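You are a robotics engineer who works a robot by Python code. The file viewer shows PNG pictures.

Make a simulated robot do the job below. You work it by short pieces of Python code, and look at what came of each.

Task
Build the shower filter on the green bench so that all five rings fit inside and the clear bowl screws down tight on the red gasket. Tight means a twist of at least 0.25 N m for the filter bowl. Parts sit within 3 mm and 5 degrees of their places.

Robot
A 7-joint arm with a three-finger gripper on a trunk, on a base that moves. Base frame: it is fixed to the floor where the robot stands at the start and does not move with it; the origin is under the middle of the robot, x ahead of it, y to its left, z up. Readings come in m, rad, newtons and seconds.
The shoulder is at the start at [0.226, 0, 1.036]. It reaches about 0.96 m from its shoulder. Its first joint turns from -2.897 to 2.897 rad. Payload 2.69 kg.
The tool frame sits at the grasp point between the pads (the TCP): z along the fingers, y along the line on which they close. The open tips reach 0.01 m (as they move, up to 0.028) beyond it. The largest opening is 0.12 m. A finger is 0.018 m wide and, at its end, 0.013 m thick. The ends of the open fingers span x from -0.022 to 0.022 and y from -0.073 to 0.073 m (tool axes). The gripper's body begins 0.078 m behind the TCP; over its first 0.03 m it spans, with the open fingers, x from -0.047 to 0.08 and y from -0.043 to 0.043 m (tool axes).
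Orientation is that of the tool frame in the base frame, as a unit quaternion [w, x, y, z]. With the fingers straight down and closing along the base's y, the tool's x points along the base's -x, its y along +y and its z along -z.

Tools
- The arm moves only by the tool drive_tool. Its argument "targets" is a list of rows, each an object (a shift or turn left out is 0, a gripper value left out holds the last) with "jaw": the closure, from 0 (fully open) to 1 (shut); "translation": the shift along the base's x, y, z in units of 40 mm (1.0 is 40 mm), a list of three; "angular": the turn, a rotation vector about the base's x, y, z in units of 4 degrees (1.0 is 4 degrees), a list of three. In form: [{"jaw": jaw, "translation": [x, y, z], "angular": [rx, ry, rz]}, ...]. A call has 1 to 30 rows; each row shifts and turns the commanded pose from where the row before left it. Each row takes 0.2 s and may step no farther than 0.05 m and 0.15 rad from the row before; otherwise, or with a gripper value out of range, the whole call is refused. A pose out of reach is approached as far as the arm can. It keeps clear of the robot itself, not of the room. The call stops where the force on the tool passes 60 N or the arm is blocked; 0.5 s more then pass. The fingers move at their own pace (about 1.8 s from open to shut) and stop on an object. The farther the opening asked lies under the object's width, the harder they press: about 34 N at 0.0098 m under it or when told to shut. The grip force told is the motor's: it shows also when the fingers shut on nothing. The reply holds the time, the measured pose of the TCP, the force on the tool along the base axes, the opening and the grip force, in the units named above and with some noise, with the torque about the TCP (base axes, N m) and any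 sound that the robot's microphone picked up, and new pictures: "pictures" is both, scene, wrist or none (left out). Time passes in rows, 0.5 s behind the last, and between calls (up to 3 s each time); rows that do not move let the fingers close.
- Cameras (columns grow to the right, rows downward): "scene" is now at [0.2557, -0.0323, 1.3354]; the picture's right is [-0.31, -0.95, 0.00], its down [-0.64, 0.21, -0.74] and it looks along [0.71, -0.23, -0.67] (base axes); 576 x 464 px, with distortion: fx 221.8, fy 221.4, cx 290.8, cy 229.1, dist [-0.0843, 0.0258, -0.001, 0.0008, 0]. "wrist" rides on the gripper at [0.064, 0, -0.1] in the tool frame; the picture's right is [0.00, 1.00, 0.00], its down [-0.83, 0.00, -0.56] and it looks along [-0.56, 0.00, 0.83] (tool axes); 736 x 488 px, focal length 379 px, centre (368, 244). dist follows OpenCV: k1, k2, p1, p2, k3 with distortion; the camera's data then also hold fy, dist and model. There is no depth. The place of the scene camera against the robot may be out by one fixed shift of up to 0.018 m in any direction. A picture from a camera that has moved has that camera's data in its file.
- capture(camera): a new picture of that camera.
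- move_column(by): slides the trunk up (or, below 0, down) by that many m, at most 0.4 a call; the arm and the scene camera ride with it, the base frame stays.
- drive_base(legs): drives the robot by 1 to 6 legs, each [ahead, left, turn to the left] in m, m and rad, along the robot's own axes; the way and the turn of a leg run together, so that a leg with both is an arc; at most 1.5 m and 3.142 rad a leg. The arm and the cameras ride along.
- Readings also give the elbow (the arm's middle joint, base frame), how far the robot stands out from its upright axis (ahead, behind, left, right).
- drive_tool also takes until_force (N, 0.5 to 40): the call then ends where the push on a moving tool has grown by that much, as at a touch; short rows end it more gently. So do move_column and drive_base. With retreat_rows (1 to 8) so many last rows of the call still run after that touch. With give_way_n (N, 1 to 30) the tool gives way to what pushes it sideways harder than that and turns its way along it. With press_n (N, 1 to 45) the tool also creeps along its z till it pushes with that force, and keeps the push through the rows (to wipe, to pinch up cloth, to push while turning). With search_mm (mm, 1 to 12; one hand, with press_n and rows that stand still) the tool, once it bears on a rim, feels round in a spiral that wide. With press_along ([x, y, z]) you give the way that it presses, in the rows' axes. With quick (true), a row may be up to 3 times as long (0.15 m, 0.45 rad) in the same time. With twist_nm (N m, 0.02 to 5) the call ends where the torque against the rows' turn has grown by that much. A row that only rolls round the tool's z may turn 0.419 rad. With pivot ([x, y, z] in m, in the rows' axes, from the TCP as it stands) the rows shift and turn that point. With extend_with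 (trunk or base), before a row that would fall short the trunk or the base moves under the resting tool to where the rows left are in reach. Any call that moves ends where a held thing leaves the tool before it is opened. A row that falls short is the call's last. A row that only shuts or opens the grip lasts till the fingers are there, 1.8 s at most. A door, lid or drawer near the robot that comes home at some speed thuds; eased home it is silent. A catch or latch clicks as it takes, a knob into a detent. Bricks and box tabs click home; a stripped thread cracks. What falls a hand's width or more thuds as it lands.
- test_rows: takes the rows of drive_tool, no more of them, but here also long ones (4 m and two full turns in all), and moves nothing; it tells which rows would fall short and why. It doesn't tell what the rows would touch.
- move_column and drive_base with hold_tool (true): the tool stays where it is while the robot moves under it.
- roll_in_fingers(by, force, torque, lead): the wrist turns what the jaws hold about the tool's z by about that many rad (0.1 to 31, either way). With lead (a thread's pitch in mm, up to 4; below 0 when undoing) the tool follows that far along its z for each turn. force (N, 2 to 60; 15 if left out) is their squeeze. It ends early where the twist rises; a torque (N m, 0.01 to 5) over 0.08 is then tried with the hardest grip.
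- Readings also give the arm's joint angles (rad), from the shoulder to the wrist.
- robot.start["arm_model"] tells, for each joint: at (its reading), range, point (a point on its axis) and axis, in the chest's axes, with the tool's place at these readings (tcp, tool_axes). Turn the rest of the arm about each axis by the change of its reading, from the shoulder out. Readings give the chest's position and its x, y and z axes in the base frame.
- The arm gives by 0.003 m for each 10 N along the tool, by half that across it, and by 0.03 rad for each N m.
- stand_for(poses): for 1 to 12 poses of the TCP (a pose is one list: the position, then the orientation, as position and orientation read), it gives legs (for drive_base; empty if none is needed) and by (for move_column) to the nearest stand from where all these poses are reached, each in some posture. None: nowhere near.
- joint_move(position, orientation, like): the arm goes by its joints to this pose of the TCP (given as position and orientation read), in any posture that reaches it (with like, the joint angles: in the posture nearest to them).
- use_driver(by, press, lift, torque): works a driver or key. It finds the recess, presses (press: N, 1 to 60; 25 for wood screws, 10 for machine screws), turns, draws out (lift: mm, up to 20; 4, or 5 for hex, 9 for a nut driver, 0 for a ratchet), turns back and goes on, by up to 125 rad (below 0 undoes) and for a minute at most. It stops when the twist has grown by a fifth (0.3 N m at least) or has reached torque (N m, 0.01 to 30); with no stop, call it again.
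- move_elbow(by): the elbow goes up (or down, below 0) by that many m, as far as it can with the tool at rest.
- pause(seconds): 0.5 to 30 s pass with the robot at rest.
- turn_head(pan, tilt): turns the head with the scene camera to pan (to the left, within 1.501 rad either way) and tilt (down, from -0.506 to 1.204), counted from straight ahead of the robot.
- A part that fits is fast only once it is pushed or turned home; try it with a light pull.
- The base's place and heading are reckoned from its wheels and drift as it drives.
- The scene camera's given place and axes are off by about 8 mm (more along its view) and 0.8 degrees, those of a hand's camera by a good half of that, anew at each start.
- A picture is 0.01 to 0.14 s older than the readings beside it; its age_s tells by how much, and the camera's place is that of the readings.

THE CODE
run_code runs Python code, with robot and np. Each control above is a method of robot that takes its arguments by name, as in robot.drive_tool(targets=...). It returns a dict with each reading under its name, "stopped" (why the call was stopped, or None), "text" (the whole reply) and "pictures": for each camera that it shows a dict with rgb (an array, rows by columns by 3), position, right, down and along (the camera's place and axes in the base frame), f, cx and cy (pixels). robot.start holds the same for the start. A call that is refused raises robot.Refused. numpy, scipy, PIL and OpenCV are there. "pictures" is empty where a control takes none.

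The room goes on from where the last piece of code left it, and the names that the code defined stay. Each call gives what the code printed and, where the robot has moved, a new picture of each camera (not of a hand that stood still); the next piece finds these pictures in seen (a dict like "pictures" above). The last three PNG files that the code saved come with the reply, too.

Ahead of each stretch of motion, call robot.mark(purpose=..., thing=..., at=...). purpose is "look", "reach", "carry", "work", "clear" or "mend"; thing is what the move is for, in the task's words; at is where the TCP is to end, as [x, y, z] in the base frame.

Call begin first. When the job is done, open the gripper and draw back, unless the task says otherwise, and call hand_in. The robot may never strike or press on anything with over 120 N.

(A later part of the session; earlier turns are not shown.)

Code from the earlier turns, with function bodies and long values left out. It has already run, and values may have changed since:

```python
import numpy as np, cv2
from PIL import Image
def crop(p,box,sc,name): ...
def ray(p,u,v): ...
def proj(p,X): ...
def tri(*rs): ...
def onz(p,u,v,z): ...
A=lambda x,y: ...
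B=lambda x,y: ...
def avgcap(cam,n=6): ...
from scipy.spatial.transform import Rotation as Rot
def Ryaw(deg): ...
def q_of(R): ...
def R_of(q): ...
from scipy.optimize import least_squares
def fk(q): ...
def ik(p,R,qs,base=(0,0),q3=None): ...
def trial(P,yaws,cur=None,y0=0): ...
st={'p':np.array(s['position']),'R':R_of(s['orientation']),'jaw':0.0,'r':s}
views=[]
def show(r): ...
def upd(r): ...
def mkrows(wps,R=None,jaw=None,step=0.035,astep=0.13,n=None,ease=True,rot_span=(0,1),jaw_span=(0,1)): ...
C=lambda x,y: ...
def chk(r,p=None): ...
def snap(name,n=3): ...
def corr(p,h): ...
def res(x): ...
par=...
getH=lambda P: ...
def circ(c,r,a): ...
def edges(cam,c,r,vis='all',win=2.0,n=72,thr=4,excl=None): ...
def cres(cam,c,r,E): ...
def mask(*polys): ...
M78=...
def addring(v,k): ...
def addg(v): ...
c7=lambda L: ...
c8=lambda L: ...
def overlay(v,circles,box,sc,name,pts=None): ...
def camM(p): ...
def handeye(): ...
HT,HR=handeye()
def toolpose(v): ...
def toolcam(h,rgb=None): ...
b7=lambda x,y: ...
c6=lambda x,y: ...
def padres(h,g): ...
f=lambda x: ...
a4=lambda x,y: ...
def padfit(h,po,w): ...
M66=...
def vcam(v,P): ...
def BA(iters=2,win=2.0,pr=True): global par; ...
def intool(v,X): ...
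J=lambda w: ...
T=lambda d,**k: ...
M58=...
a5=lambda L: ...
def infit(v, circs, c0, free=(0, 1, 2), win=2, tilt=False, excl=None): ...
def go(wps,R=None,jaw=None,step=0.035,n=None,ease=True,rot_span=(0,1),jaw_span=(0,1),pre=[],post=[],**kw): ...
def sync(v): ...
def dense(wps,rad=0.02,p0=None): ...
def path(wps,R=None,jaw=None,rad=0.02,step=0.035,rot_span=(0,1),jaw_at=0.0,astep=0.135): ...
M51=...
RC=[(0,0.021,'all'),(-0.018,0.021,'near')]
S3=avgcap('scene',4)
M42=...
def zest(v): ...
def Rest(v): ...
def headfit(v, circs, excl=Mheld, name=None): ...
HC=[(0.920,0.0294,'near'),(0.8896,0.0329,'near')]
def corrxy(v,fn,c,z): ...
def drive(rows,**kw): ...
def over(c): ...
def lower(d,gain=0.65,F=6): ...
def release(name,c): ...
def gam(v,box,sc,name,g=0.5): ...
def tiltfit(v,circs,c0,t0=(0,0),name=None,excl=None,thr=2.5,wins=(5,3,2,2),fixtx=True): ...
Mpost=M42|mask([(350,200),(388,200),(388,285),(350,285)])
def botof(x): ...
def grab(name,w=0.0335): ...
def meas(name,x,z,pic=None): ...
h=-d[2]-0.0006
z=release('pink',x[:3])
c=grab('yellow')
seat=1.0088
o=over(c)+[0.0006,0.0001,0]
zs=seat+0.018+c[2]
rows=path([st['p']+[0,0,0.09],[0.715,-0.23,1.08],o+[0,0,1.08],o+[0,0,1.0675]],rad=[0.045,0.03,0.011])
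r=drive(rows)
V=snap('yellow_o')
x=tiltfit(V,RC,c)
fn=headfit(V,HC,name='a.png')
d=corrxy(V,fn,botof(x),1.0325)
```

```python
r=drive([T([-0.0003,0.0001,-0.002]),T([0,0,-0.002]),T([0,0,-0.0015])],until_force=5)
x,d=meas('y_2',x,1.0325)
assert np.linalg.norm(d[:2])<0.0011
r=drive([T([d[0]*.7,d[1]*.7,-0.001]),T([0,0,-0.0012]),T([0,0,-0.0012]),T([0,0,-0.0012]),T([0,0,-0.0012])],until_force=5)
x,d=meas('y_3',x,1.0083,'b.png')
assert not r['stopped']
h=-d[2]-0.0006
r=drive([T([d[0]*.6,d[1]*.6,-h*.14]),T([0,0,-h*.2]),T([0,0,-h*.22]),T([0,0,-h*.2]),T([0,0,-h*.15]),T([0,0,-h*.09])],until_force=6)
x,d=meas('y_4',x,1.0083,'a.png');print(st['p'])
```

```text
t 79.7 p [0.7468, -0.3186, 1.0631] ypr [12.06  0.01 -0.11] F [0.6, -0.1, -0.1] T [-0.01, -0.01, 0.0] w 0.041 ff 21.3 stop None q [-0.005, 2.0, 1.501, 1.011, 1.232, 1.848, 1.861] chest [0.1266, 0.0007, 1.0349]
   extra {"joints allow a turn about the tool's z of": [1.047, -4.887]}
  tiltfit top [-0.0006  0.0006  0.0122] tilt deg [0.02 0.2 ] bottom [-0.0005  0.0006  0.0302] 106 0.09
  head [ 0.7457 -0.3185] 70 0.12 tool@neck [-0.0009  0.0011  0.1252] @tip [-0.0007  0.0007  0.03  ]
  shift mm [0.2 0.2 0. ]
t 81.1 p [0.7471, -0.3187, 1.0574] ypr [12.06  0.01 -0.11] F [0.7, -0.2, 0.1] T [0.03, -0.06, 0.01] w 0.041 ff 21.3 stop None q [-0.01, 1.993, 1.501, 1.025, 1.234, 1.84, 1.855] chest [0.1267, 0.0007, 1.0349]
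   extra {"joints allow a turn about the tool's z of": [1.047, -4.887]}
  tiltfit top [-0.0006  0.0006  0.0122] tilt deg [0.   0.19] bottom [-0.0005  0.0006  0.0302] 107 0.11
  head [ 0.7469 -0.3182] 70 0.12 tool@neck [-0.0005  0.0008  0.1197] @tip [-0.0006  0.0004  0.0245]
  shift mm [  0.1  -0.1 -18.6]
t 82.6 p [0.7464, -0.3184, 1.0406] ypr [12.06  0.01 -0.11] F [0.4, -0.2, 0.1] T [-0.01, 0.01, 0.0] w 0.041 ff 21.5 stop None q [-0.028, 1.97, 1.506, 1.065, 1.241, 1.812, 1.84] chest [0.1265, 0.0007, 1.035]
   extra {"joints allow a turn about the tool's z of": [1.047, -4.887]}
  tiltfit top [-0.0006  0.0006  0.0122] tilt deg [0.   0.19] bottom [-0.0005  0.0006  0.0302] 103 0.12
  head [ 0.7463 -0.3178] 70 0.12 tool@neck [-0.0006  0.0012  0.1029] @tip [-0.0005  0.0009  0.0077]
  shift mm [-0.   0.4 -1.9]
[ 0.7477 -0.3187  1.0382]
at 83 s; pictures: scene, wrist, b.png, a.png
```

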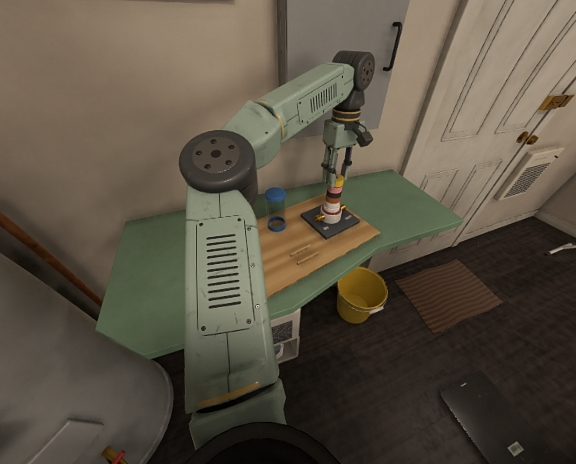

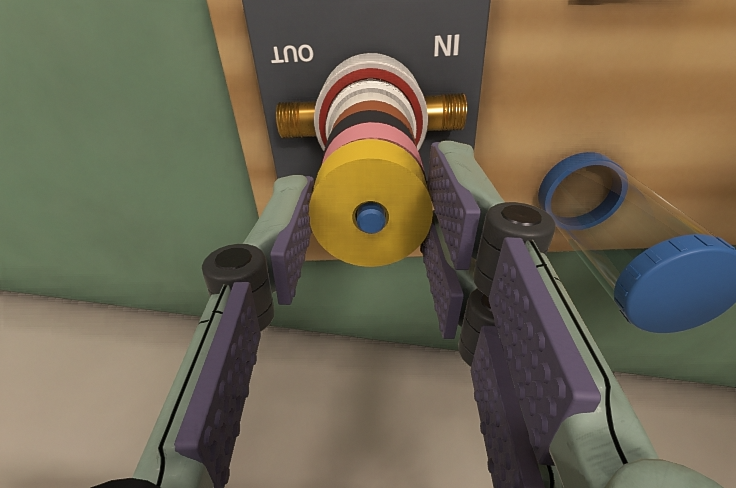

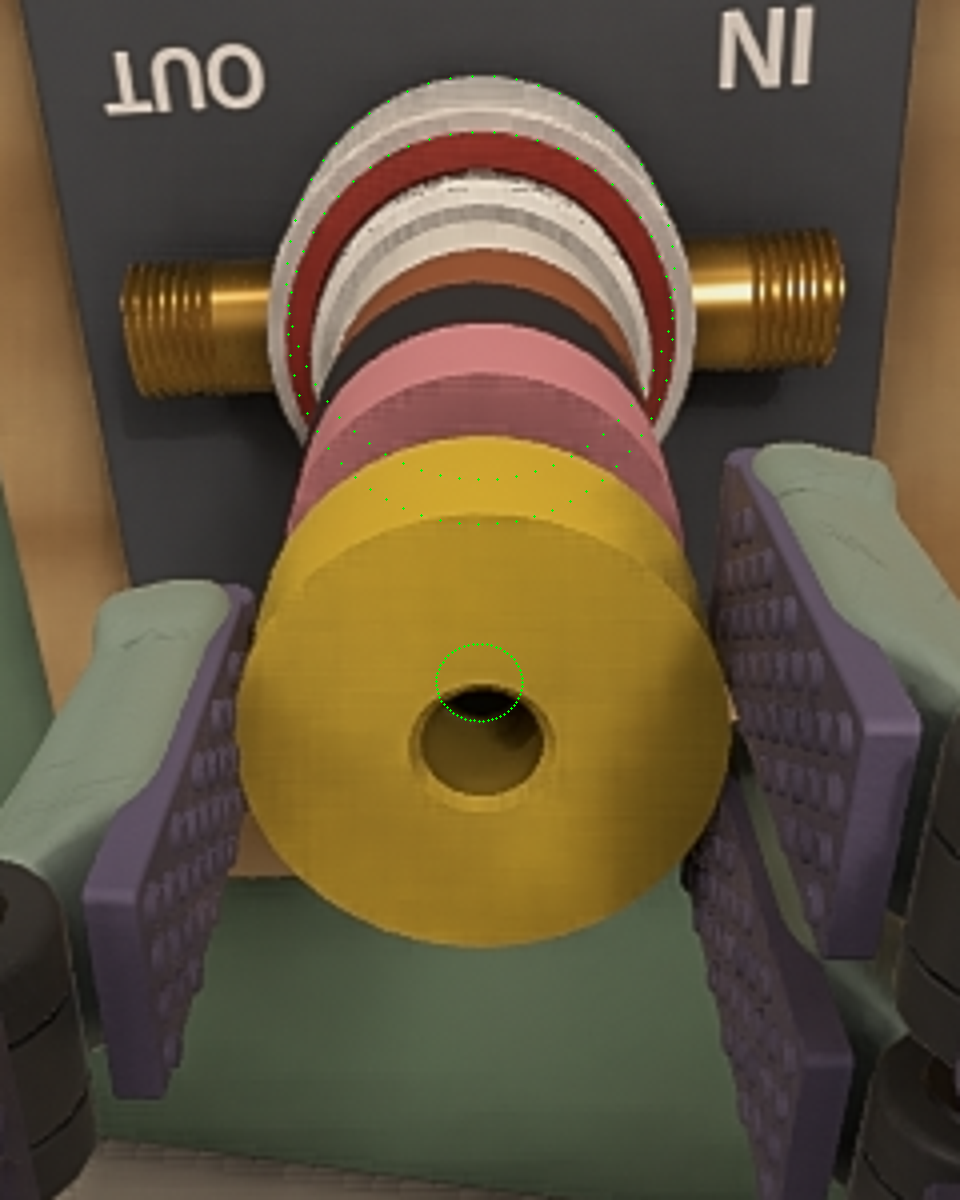

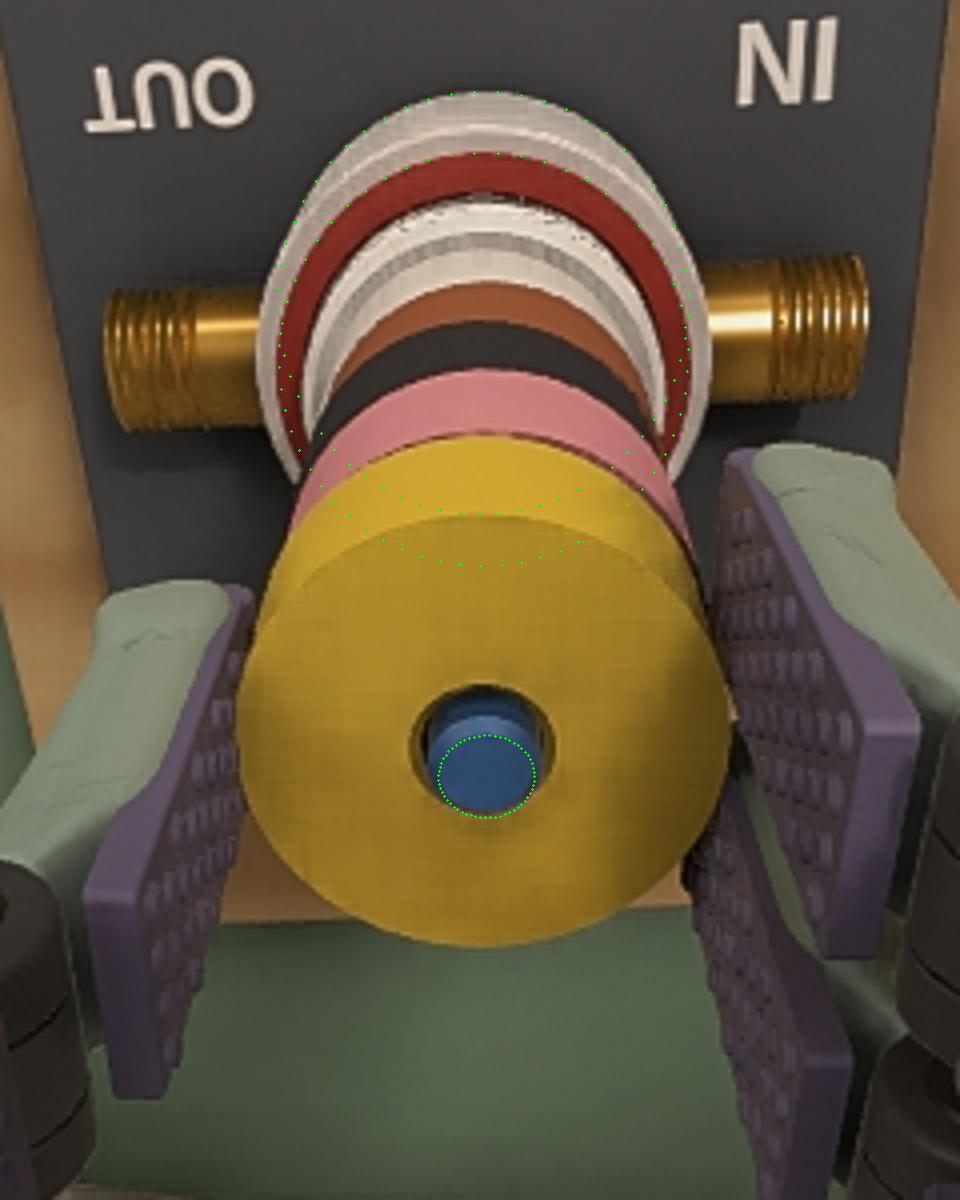

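```python
o_,d_=ray(S3,280.8,133.3); Xb=o_+d_*(0.969-o_[0])/d_[0]; print(Xb,onz(S3,286.4,138,Xb[2]))
robot.mark(purpose='clear',thing='yellow ring',at=[0.747,-0.3185,1.07])
r=drive([T([0,0,-0.0012]),{'jaw':J(0.053)}])
V=snap('yellow_r'); V['ex']=M51; c2=infit(V,RC,x[:3]); z=zest(V)-c2[2]; print('top z',z); assert abs(z-1.0265)<0.002
crop(V,(250,30,490,330),4,'b.png')
robot.mark(purpose='reach',thing='clear bowl',at=[0.772,-0.150,0.989])
rows=path([[0.7477,-0.3187,1.08],[0.7725,-0.1503,1.06],[0.7725,-0.1503,0.989]],Ryaw(105),jaw=J(0.072),rad=[0.02,0.03],rot_span=(0.05,0.85))
print(len(rows),robot.test_rows(targets=rows)['text'])
r=drive(rows)
V=snap('bowl_pre',5); sync(V); V['ex']=M66|M78
gam(V,(230,50,510,340),4,'a.png',0.7)
```

```text
[ 0.969  -0.2289  1.0899] [ 0.9214 -0.2334  1.0899]
t 83.5 p [0.7456, -0.3188, 1.0389] ypr [12.06  0.01 -0.11] F [-0.4, 0.0, -0.8] T [-0.02, -0.02, -0.02] w 0.0532 ff 0.0 stop None q [-0.031, 1.97, 1.506, 1.075, 1.241, 1.808, 1.834] chest [0.1265, 0.0007, 1.035]
   extra {"joints allow a turn about the tool's z of": [1.047, -4.887]}
  infit [-0.0015  0.0006  0.0129] 92 0.12
top z 1.0260110136072176
21 every row is in reach
t 88.1 p [0.7731, -0.151, 0.9898] ypr [105.11   0.18  -0.14] F [-0.6, -0.5, -0.3] T [0.01, -0.02, -0.01] w 0.0721 ff 0.0 stop None q [-0.475, 1.955, 1.515, 1.396, 1.203, 1.684, 0.353] chest [0.1271, 0.0011, 1.0349]
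   extra {"joints allow a turn about the tool's z of": [2.618, -3.316]}
true [ 0.7715 -0.1499  0.9923] cmd [ 0.7725 -0.1503  0.989 ] err mm [-1.   0.4  3.3] [105.18   0.13  -0.3 ] zaxis [ 0.0057 -0.0008 -1.    ]
at 88 s; pictures: scene, wrist, b.png, a.png
```

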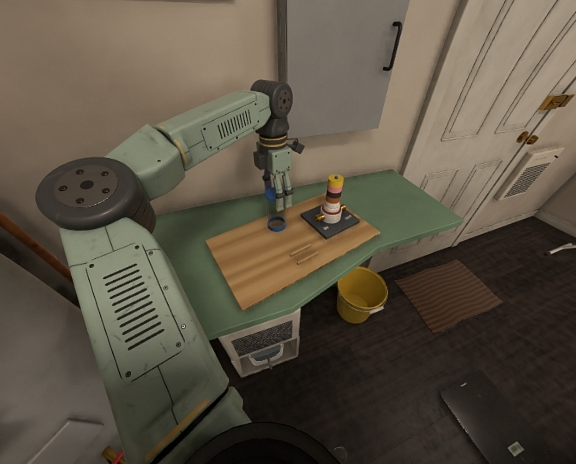

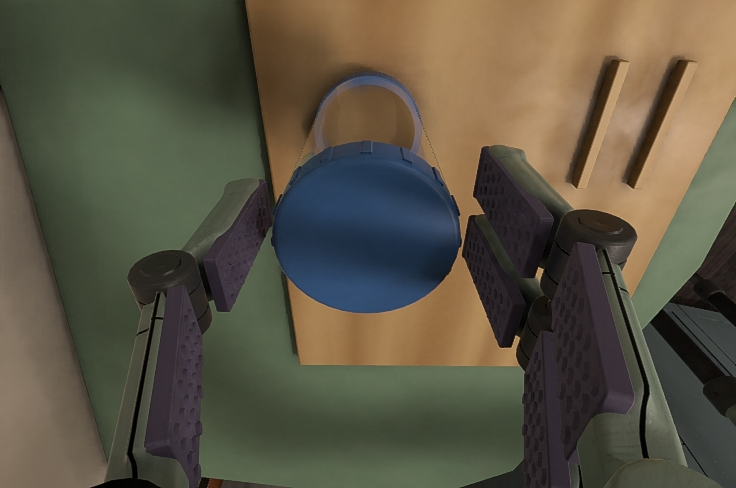

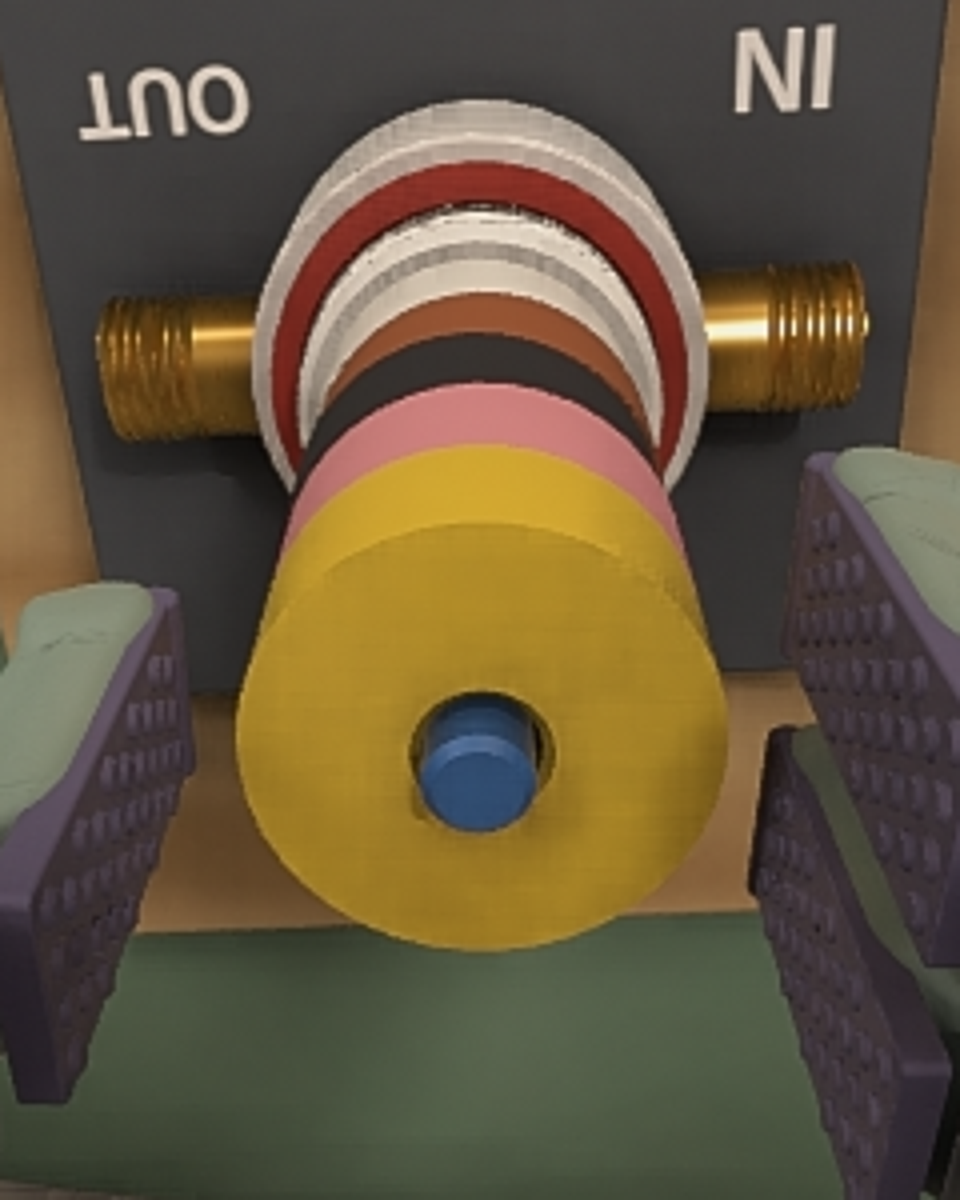

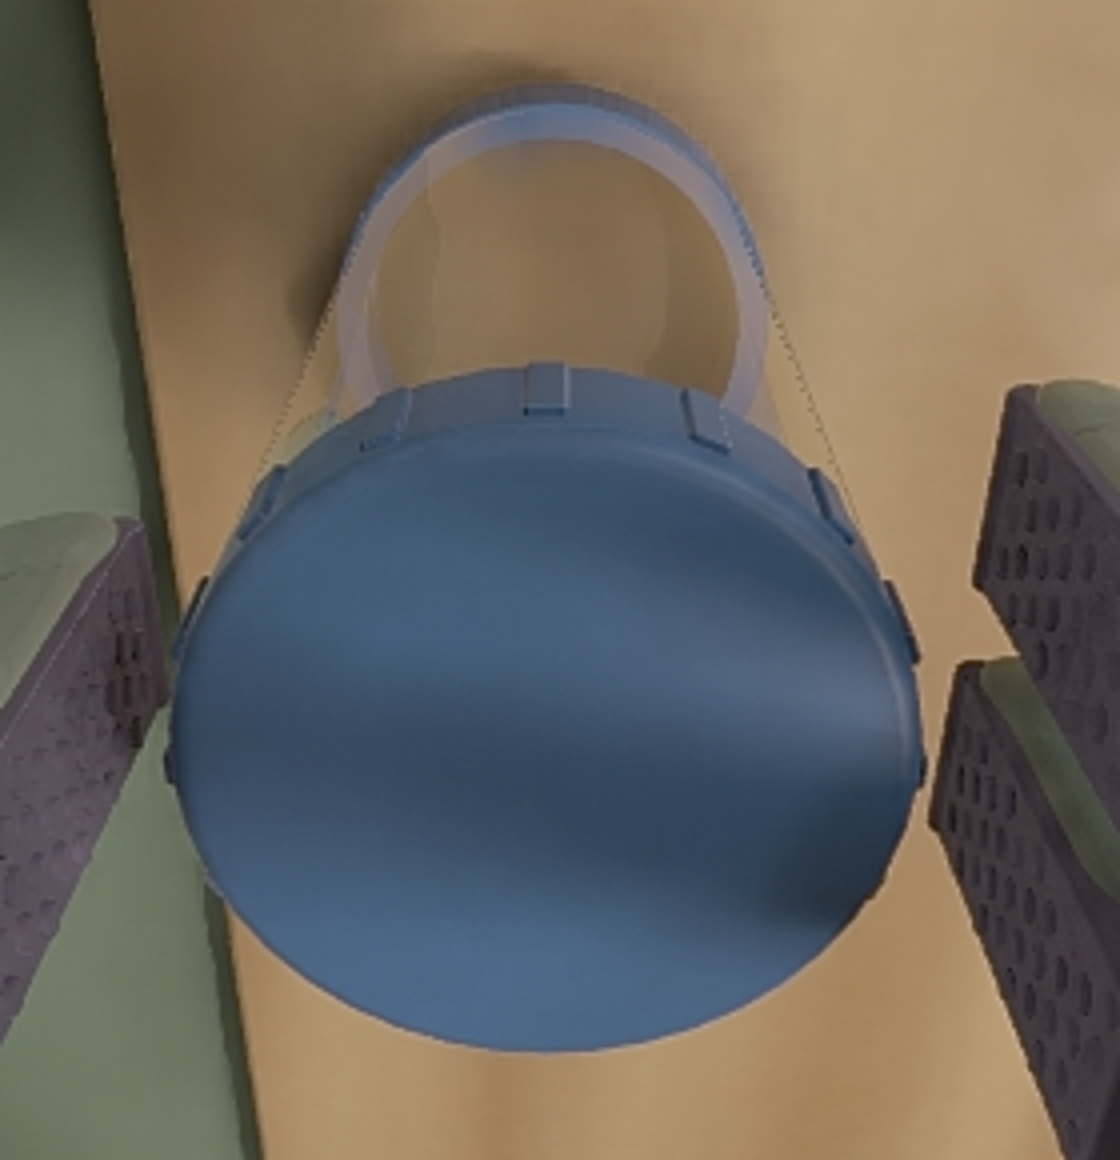

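```python
Vb=V
vo={v['name']:v for v in views}
# bowl shape from side views
Q={'capz':0.9825,'capr':0.029,'topz':0.9958,'topr':0.0283,'colz':0.8893,'coli':0.0248,'colr':0.0289,'botz':0.8753}
sh=[('capz','capr','near'),('topz','topr','far'),('colz','coli','near'),('botz','coli','far'),('botz','colr','near')]
vs=[vo[n] for n in('v10','v11','pink_o','yellow_o','v5','y_4')]
xy=np.tile([0.772,-0.1501],(len(vs),1)); fr=['capz','capr','topz','topr','colz','coli','colr']
for w in(5,3,2,2):
    D=[(i,z_,r_,edges(vcam(v,par),[*xy[i],Q[z_]],Q[r_],vis,w,excl=v['ex'],thr=8)) for i,v in enumerate(vs) for z_,r_,vis in sh]
    cams=[vcam(v,par) for v in vs]
    def f(p):
        q=dict(Q);q.update(zip(fr,p));c_=p[len(fr):].reshape(-1,2)
        return np.concatenate([cres(cams[i],[*c_[i],q[z_]],q[r_],E) for i,z_,r_,E in D if len(E)])
    so=least_squares(f,np.r_[[Q[k] for k in fr],xy.ravel()],x_scale=.001,loss='soft_l1',f_scale=.3);Q.update(zip(fr,so.x));xy=so.x[len(fr):].reshape(-1,2)
print({k:round(float(v),4) for k,v in Q.items()},xy,np.median(abs(so.fun)))
BC=[(Q[z_]-Q['topz'],Q[r_],vis) for z_,r_,vis in [sh[0],sh[1],sh[2],sh[4]]]; BH=Q['topz']-Q['botz']
def bowlfit(v,x,name=None,excl=None,circs=None,wins=(5,3,2,2)):
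    circs=circs or BC
    x=tiltfit(v,circs,x[:3],x[3:],excl=excl,thr=5,fixtx=False,wins=wins); b=x[:3]+Rot.from_rotvec([x[3],x[4],0]).apply([0,0,BH]); print('  mouth',b,'axis world',Rest(v).apply(b-x[:3])/BH)
    if name:
        t=toolcam(getH(par));box=(250,40,490,330);sc=4
        im=np.array(Image.fromarray((255*(v['rgb']/255.)**.7).astype(np.uint8)).crop(box).resize((240*sc,290*sc),Image.BICUBIC))
        for dz,r_,_ in circs:
            for p in proj(t,x[:3]+Rot.from_rotvec([x[3],x[4],0]).apply(circ([0,0,-dz],r_,np.linspace(0,6.283,60)))): cv2.circle(im,tuple(int(round(t_)) for t_ in (p+.5-box[:2])*sc-.5),1,(0,255,0),-1)
        Image.fromarray(im).save(name)
    return x,b
M72=mask([(265,178),(271,226),(230,312),(210,312),(200,488),(100,488),(127,262),(225,180)],[(482,143),(464,256),(498,346),(522,350),(522,488),(736,488),(638,215),(522,146)])
xb,b=bowlfit(Vb,np.array([0,0,-0.005,0,0]),'a.png',excl=M72)
```

```text
{'capz': 0.9848, 'capr': 0.0286, 'topz': 0.9958, 'topr': 0.0283, 'colz': 0.8891, 'coli': 0.0251, 'colr': 0.0293, 'botz': 0.8753} [[ 0.7725 -0.1503]
 [ 0.7736 -0.148 ]
 [ 0.7732 -0.1499]
 [ 0.7743 -0.1485]
 [ 0.7717 -0.1493]
 [ 0.7724 -0.1495]] 0.12769254224977603
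  tiltfit top [-0.0009 -0.0007 -0.0041] tilt deg [-0.19 -0.08] bottom [-0.001  -0.0007  0.0139] 172 0.12
  mouth [-0.0011 -0.0004  0.1164] axis world [ 0.001  -0.0008 -1.    ]
at 88 s; pictures: a.png
```

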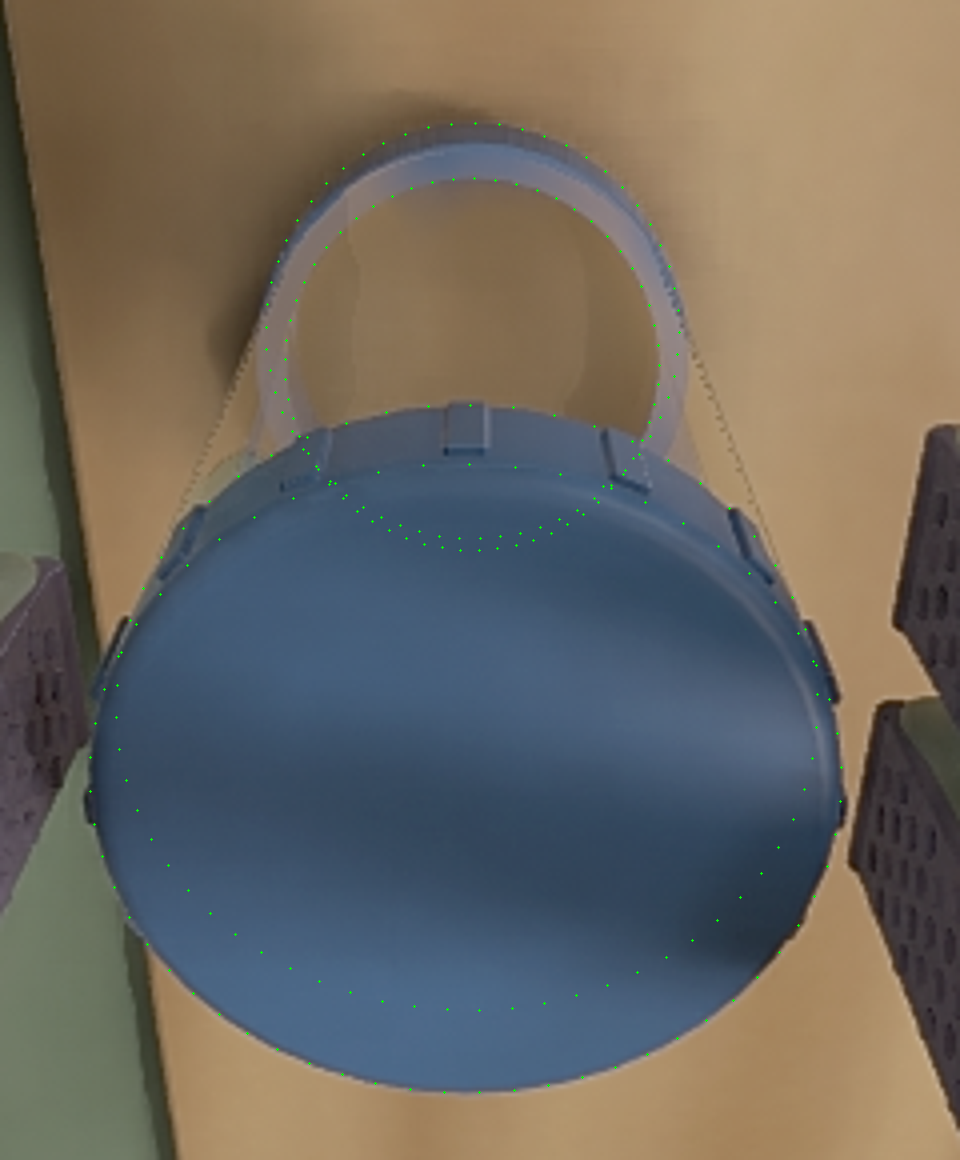

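```python
print(handeye()[0],HT,(handeye()[1]*HR.inv()).as_rotvec())
r=drive([T([0.0008,0.0009,-0.002]),T([0,0,-0.001])])
V=snap('bowl_pre2',4); V['ex']=M72
xb,b=bowlfit(V,xb+[0.0008,0.0012,-0.003,0,0])
dd=Rest(V).apply([xb[0],xb[1]-0.0005,0]); print(dd)
r=drive(([T(dd*0.8)] if np.linalg.norm(dd)>0.0007 else [])+[{'jaw':J(0.050)}])
V=snap('bowl_g',4); V['ex']=M58
xb,b=bowlfit(V,xb,'a.png')
```

```text
[ 0.0644 -0.     -0.0999] [ 0.064  -0.0005 -0.0995] [ 0.0021 -0.001  -0.0002]
t 88.6 p [0.772, -0.1482, 0.9891] ypr [105.11   0.18  -0.14] F [-0.7, 0.6, 0.2] T [-0.02, -0.03, 0.01] w 0.0721 ff 0.1 stop None q [-0.478, 1.95, 1.517, 1.401, 1.206, 1.681, 0.353] chest [0.127, 0.0011, 1.0349]
   extra {"joints allow a turn about the tool's z of": [2.618, -3.316]}
  tiltfit top [-0.0001 -0.0002 -0.0067] tilt deg [-0.23 -0.09] bottom [-0.0001 -0.0001  0.0113] 169 0.13
  mouth [-0.0002  0.0003  0.1138] axis world [-0.0013  0.0004 -1.    ]
[0.0007 0.0002 0.    ]
t 89.4 p [0.7721, -0.1482, 0.9891] ypr [105.11   0.18  -0.14] F [-0.2, 0.7, 0.7] T [0.02, -0.01, -0.01] w 0.0559 ff 18.1 stop None q [-0.478, 1.95, 1.517, 1.401, 1.206, 1.681, 0.353] chest [0.127, 0.0011, 1.0349]
   extra {'mean force': [0.06, 0.1, 0.24], "joints allow a turn about the tool's z of": [2.618, -3.316]}
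  tiltfit top [-0.0001  0.0005 -0.0073] tilt deg [ 0.04 -0.09] bottom [-0.0001  0.0005  0.0107] 151 0.12
  mouth [-0.0002  0.0004  0.1132] axis world [ 0.0032  0.0016 -1.    ]
at 89 s; pictures: scene, wrist, a.png
```

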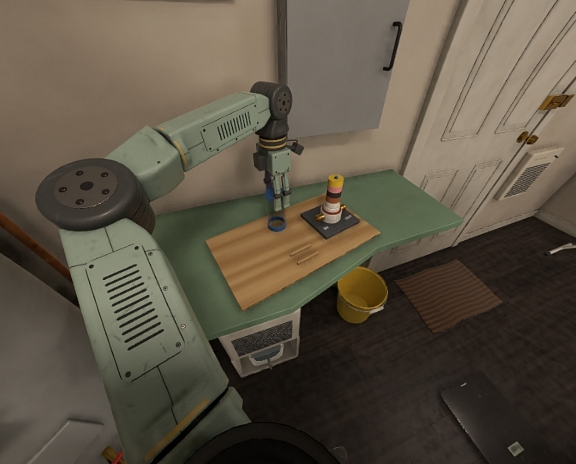

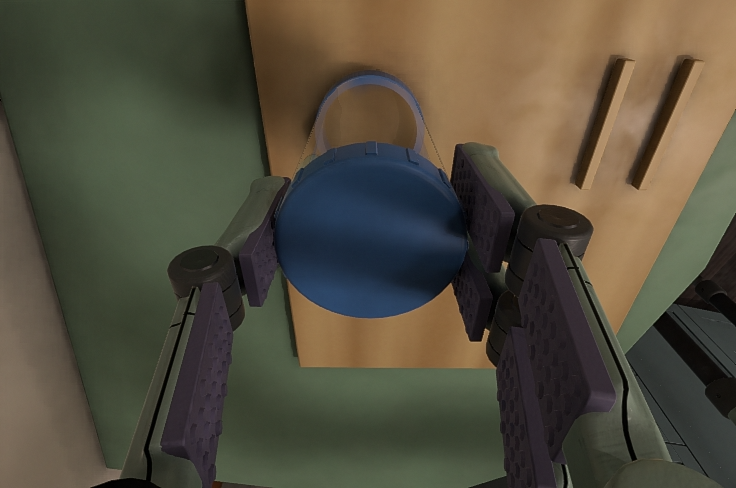

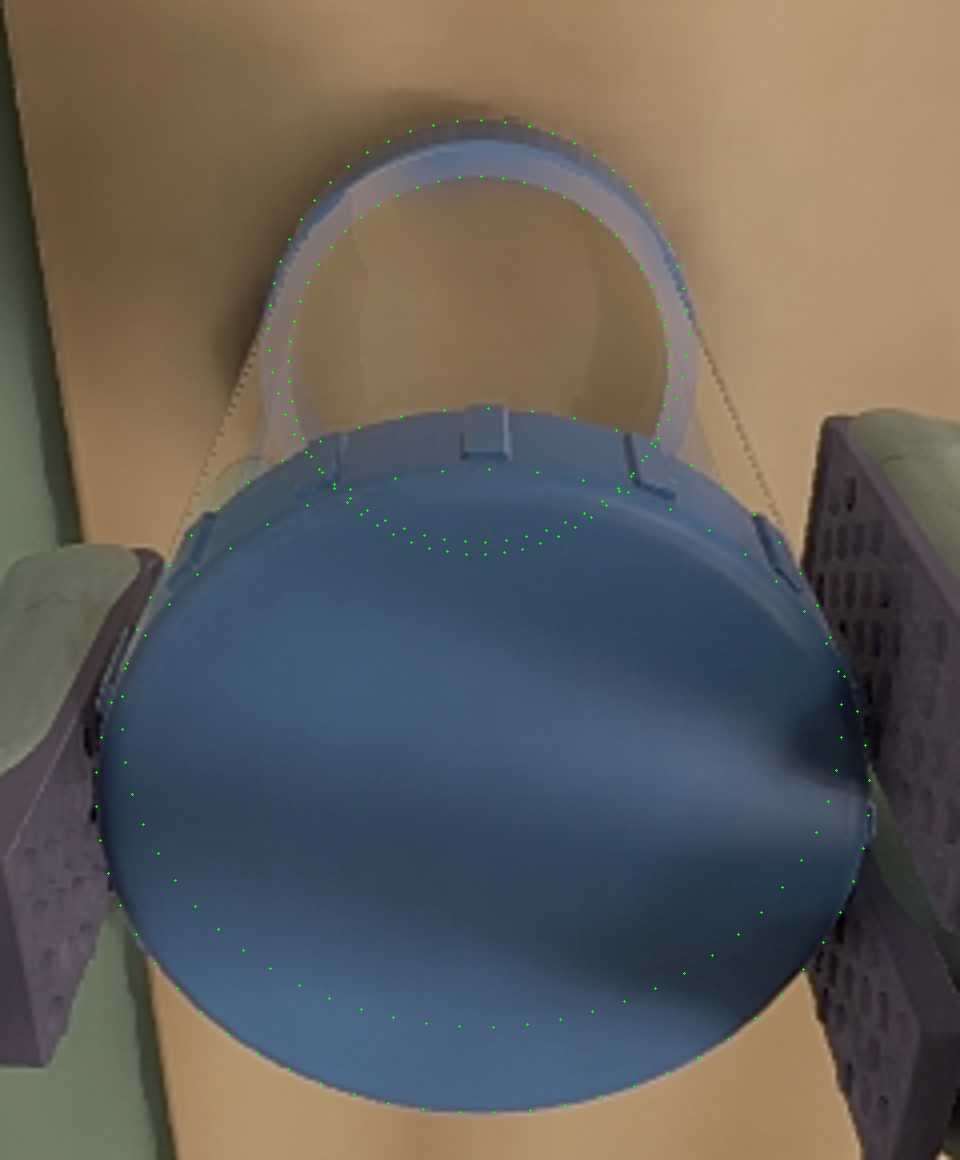

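```python
robot.mark(purpose='carry',thing='clear bowl',at=[0.7475,-0.3182,1.049])
rows=path([st['p']+[0,-0.004,0.09],[0.761,-0.222,1.157],[0.7478,-0.3185,1.157],[0.7478,-0.3185,1.146]],Ryaw(105),rad=[0.05,0.03,0.009],step=0.03)
t=robot.test_rows(targets=rows)['text'];print(len(rows),t); assert t.startswith('every row')
r=drive(rows)
V=snap('bowl_o',5); sync(V); V['ex']=M58
xb,b=bowlfit(V,xb,'a.png',wins=(2,2))
gam(V,(300,20,445,170),8,'b.png',0.8)
S4=avgcap('scene',4);crop(S4,(295,100,385,240),8,'c.png')
```

```text
14 every row is in reach
t 93.1 p [0.7463, -0.3181, 1.1479] ypr [105.11   0.18  -0.14] F [-0.3, 0.8, -1.6] T [0.03, 0.02, 0.0] w 0.0559 ff 19.1 stop None q [0.15, 2.126, 1.567, 0.686, 1.201, 1.99, 0.389] chest [0.127, 0.0011, 1.0349]
   extra {"joints allow a turn about the tool's z of": [2.618, -3.316]}
true [ 0.7463 -0.3181  1.1485] cmd [ 0.7478 -0.3185  1.146 ] err mm [-1.5  0.4  2.5] [105.17   0.07  -0.21] zaxis [ 0.0038 -0.0003 -1.    ]
  tiltfit top [-0.0001  0.0005 -0.0074] tilt deg [ 0.06 -0.1 ] bottom [-0.0001  0.0005  0.0106] 147 0.13
  mouth [-0.0003  0.0004  0.1132] axis world [ 0.004   0.0006 -1.    ]
at 93 s; pictures: scene, wrist, a.png, b.png, c.png
```

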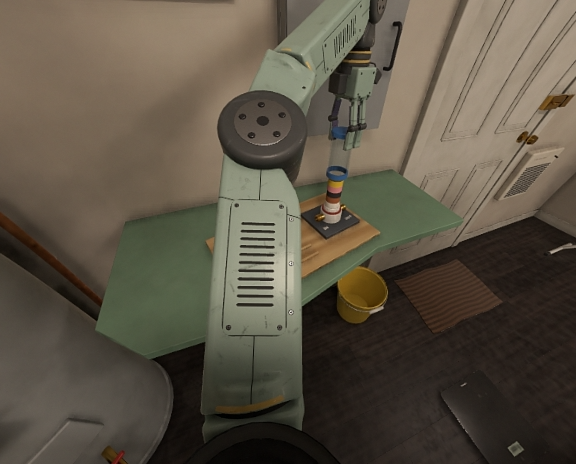

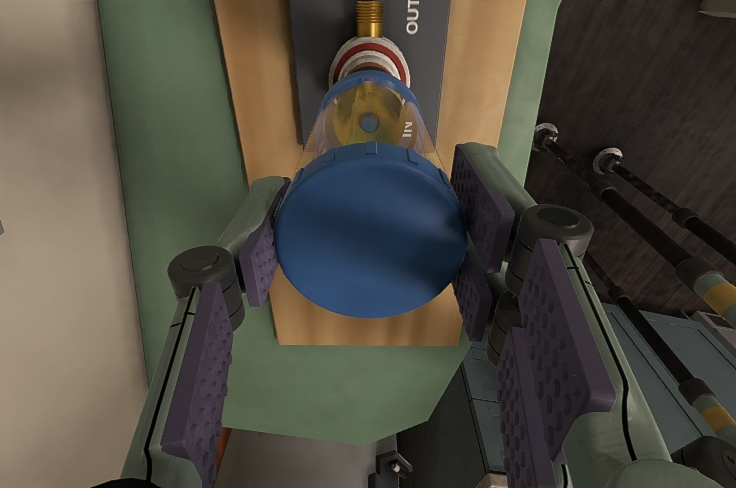

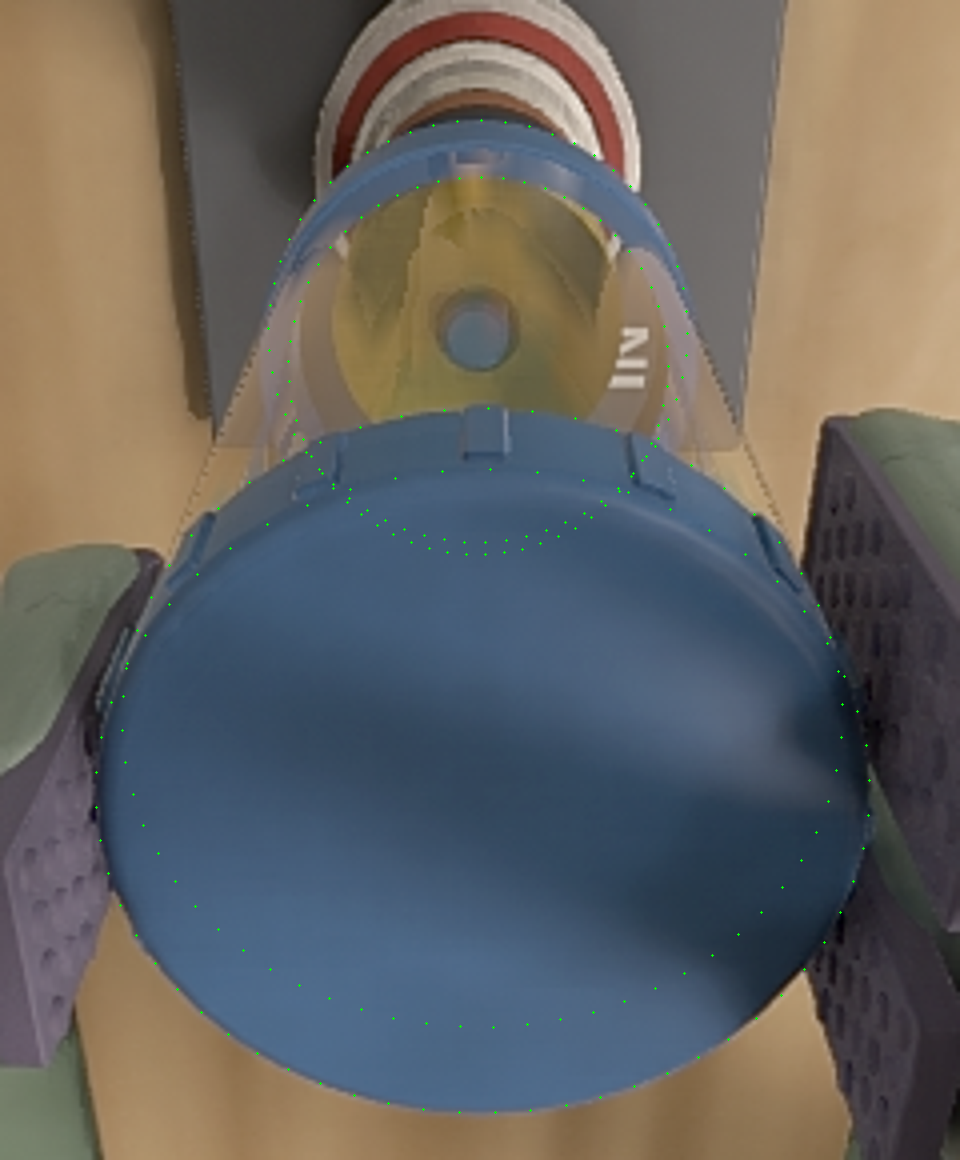

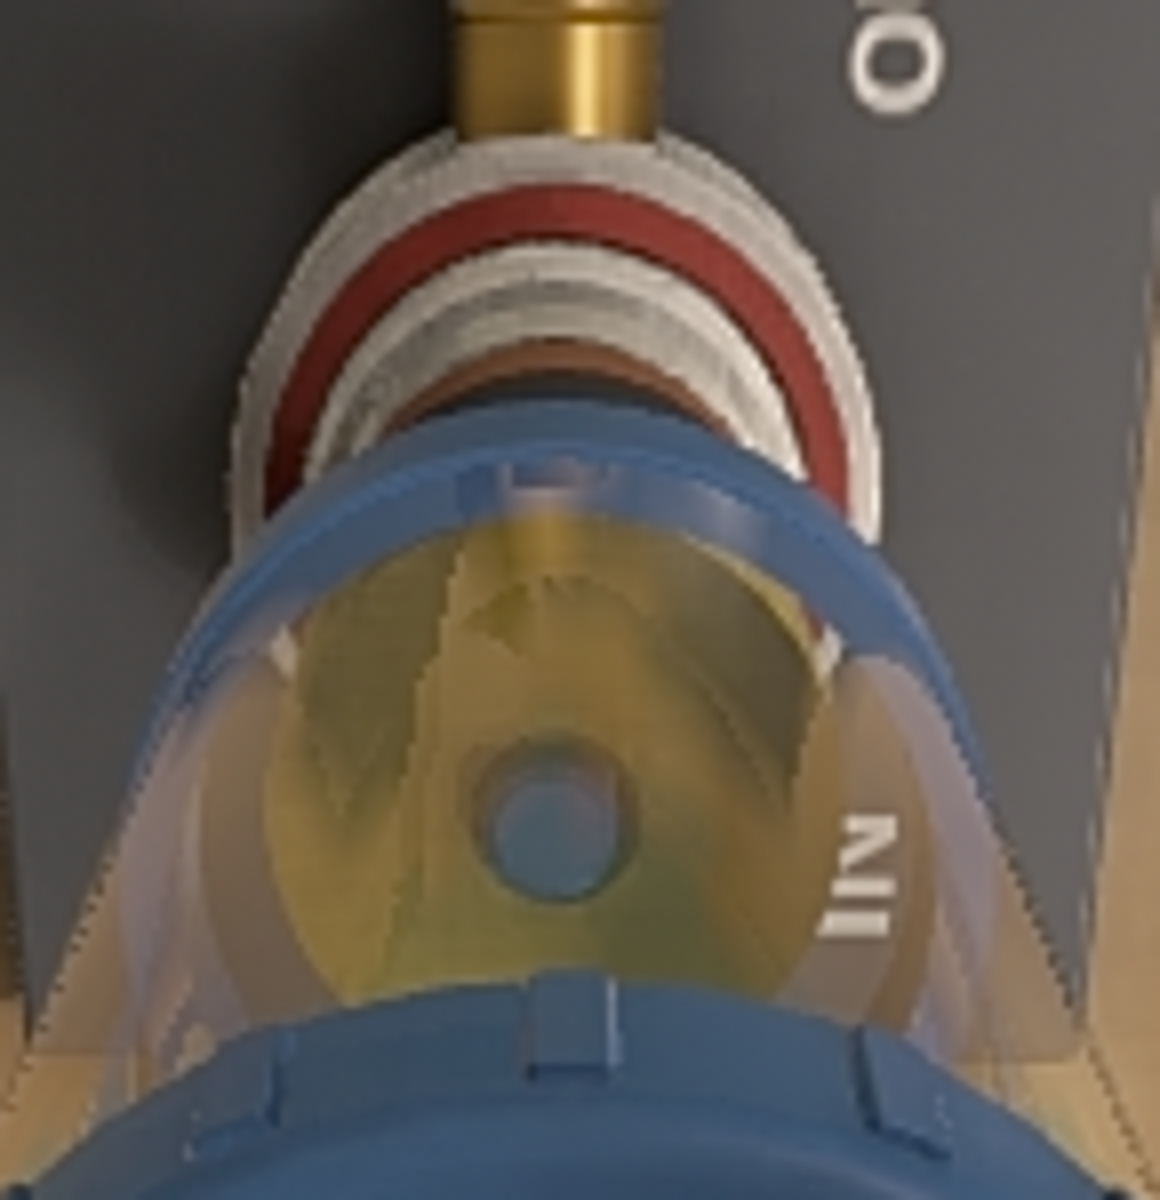

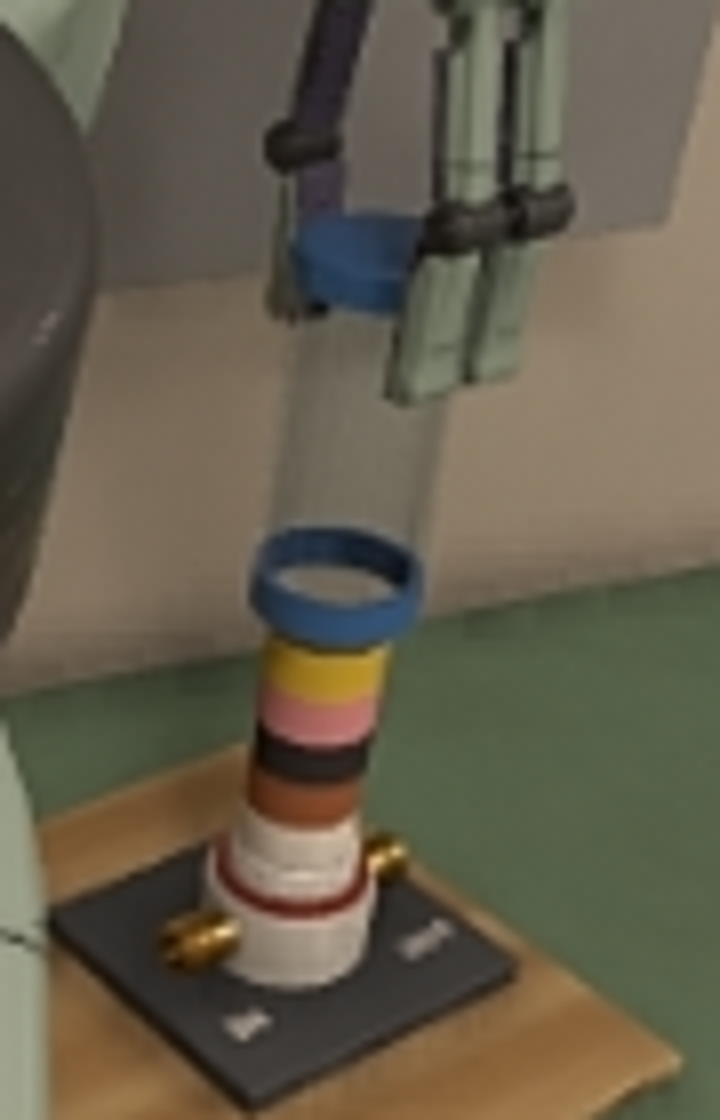

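```python
t=toolcam(getH(par)); 
Mbowl=M58|mask(cv2.convexHull(np.vstack([proj(t,circ(b,0.0285,np.linspace(0,6.28,60))),proj(t,circ(xb[:3],0.029,np.linspace(0,6.28,60)))]).round().astype(np.int32))[:,0])
Mb2=Mbowl|mask([(354,0),(388,0),(388,36),(354,36)])
fn=headfit(V,[(0.920,0.0294,'near'),(0.9195,0.0330,'all')],excl=Mb2); d=corrxy(V,fn,b,0.937)
assert np.linalg.norm(d[:2])<0.0025
r=drive(path([st['p']+[d[0]*.3,d[1]*.3,d[2]+0.008]],step=0.018))
V=snap('bowl_1',6); sync(V); V['ex']=M58
xb,b=bowlfit(V,xb,wins=(2,2))
fn=headfit(V,[(0.9195,0.0330,'all')],excl=Mbowl,name='a.png'); d=corrxy(V,fn,b,0.937)
gam(V,(295,20,445,170),8,'b.png',0.8)
S4=avgcap('scene',4);crop(S4,(295,130,385,240),10,'c.png')
```

```text
head [ 0.7466 -0.3184] 76 0.16 tool@neck [0.0001 0.0005 0.211 ] @tip [0.0003 0.0002 0.1159]
  shift mm [  0.4  -0.5 -98.4]
t 94.9 p [0.7478, -0.319, 1.0567] ypr [105.27   0.09  -0.07] F [0.3, 0.3, -2.0] T [0.02, 0.03, 0.01] w 0.0559 ff 18.2 stop None q [-0.012, 2.021, 1.55, 1.025, 1.19, 1.813, 0.241] chest [0.1271, 0.0011, 1.0349]
   extra {"joints allow a turn about the tool's z of": [2.793, -3.316]}
true [ 0.7476 -0.3176  1.0566] cmd [ 0.7479 -0.3187  1.0556] err mm [-0.3  1.   0.9] [105.06   0.17  -0.25] zaxis [ 0.005  -0.0017 -1.    ]
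  tiltfit top [-0.      0.0005 -0.0074] tilt deg [ 0.05 -0.09] bottom [-0.0001  0.0005  0.0106] 145 0.12
  mouth [-0.0002  0.0004  0.1132] axis world [ 0.0035  0.0005 -1.    ]
  head [ 0.7476 -0.3178] 52 0.34 tool@neck [-0.0001  0.0006  0.1193] @tip [0.0001 0.0002 0.0242]
  shift mm [-0.1 -0.1 -6.7]
at 95 s; pictures: scene, wrist, a.png, b.png, c.png
```

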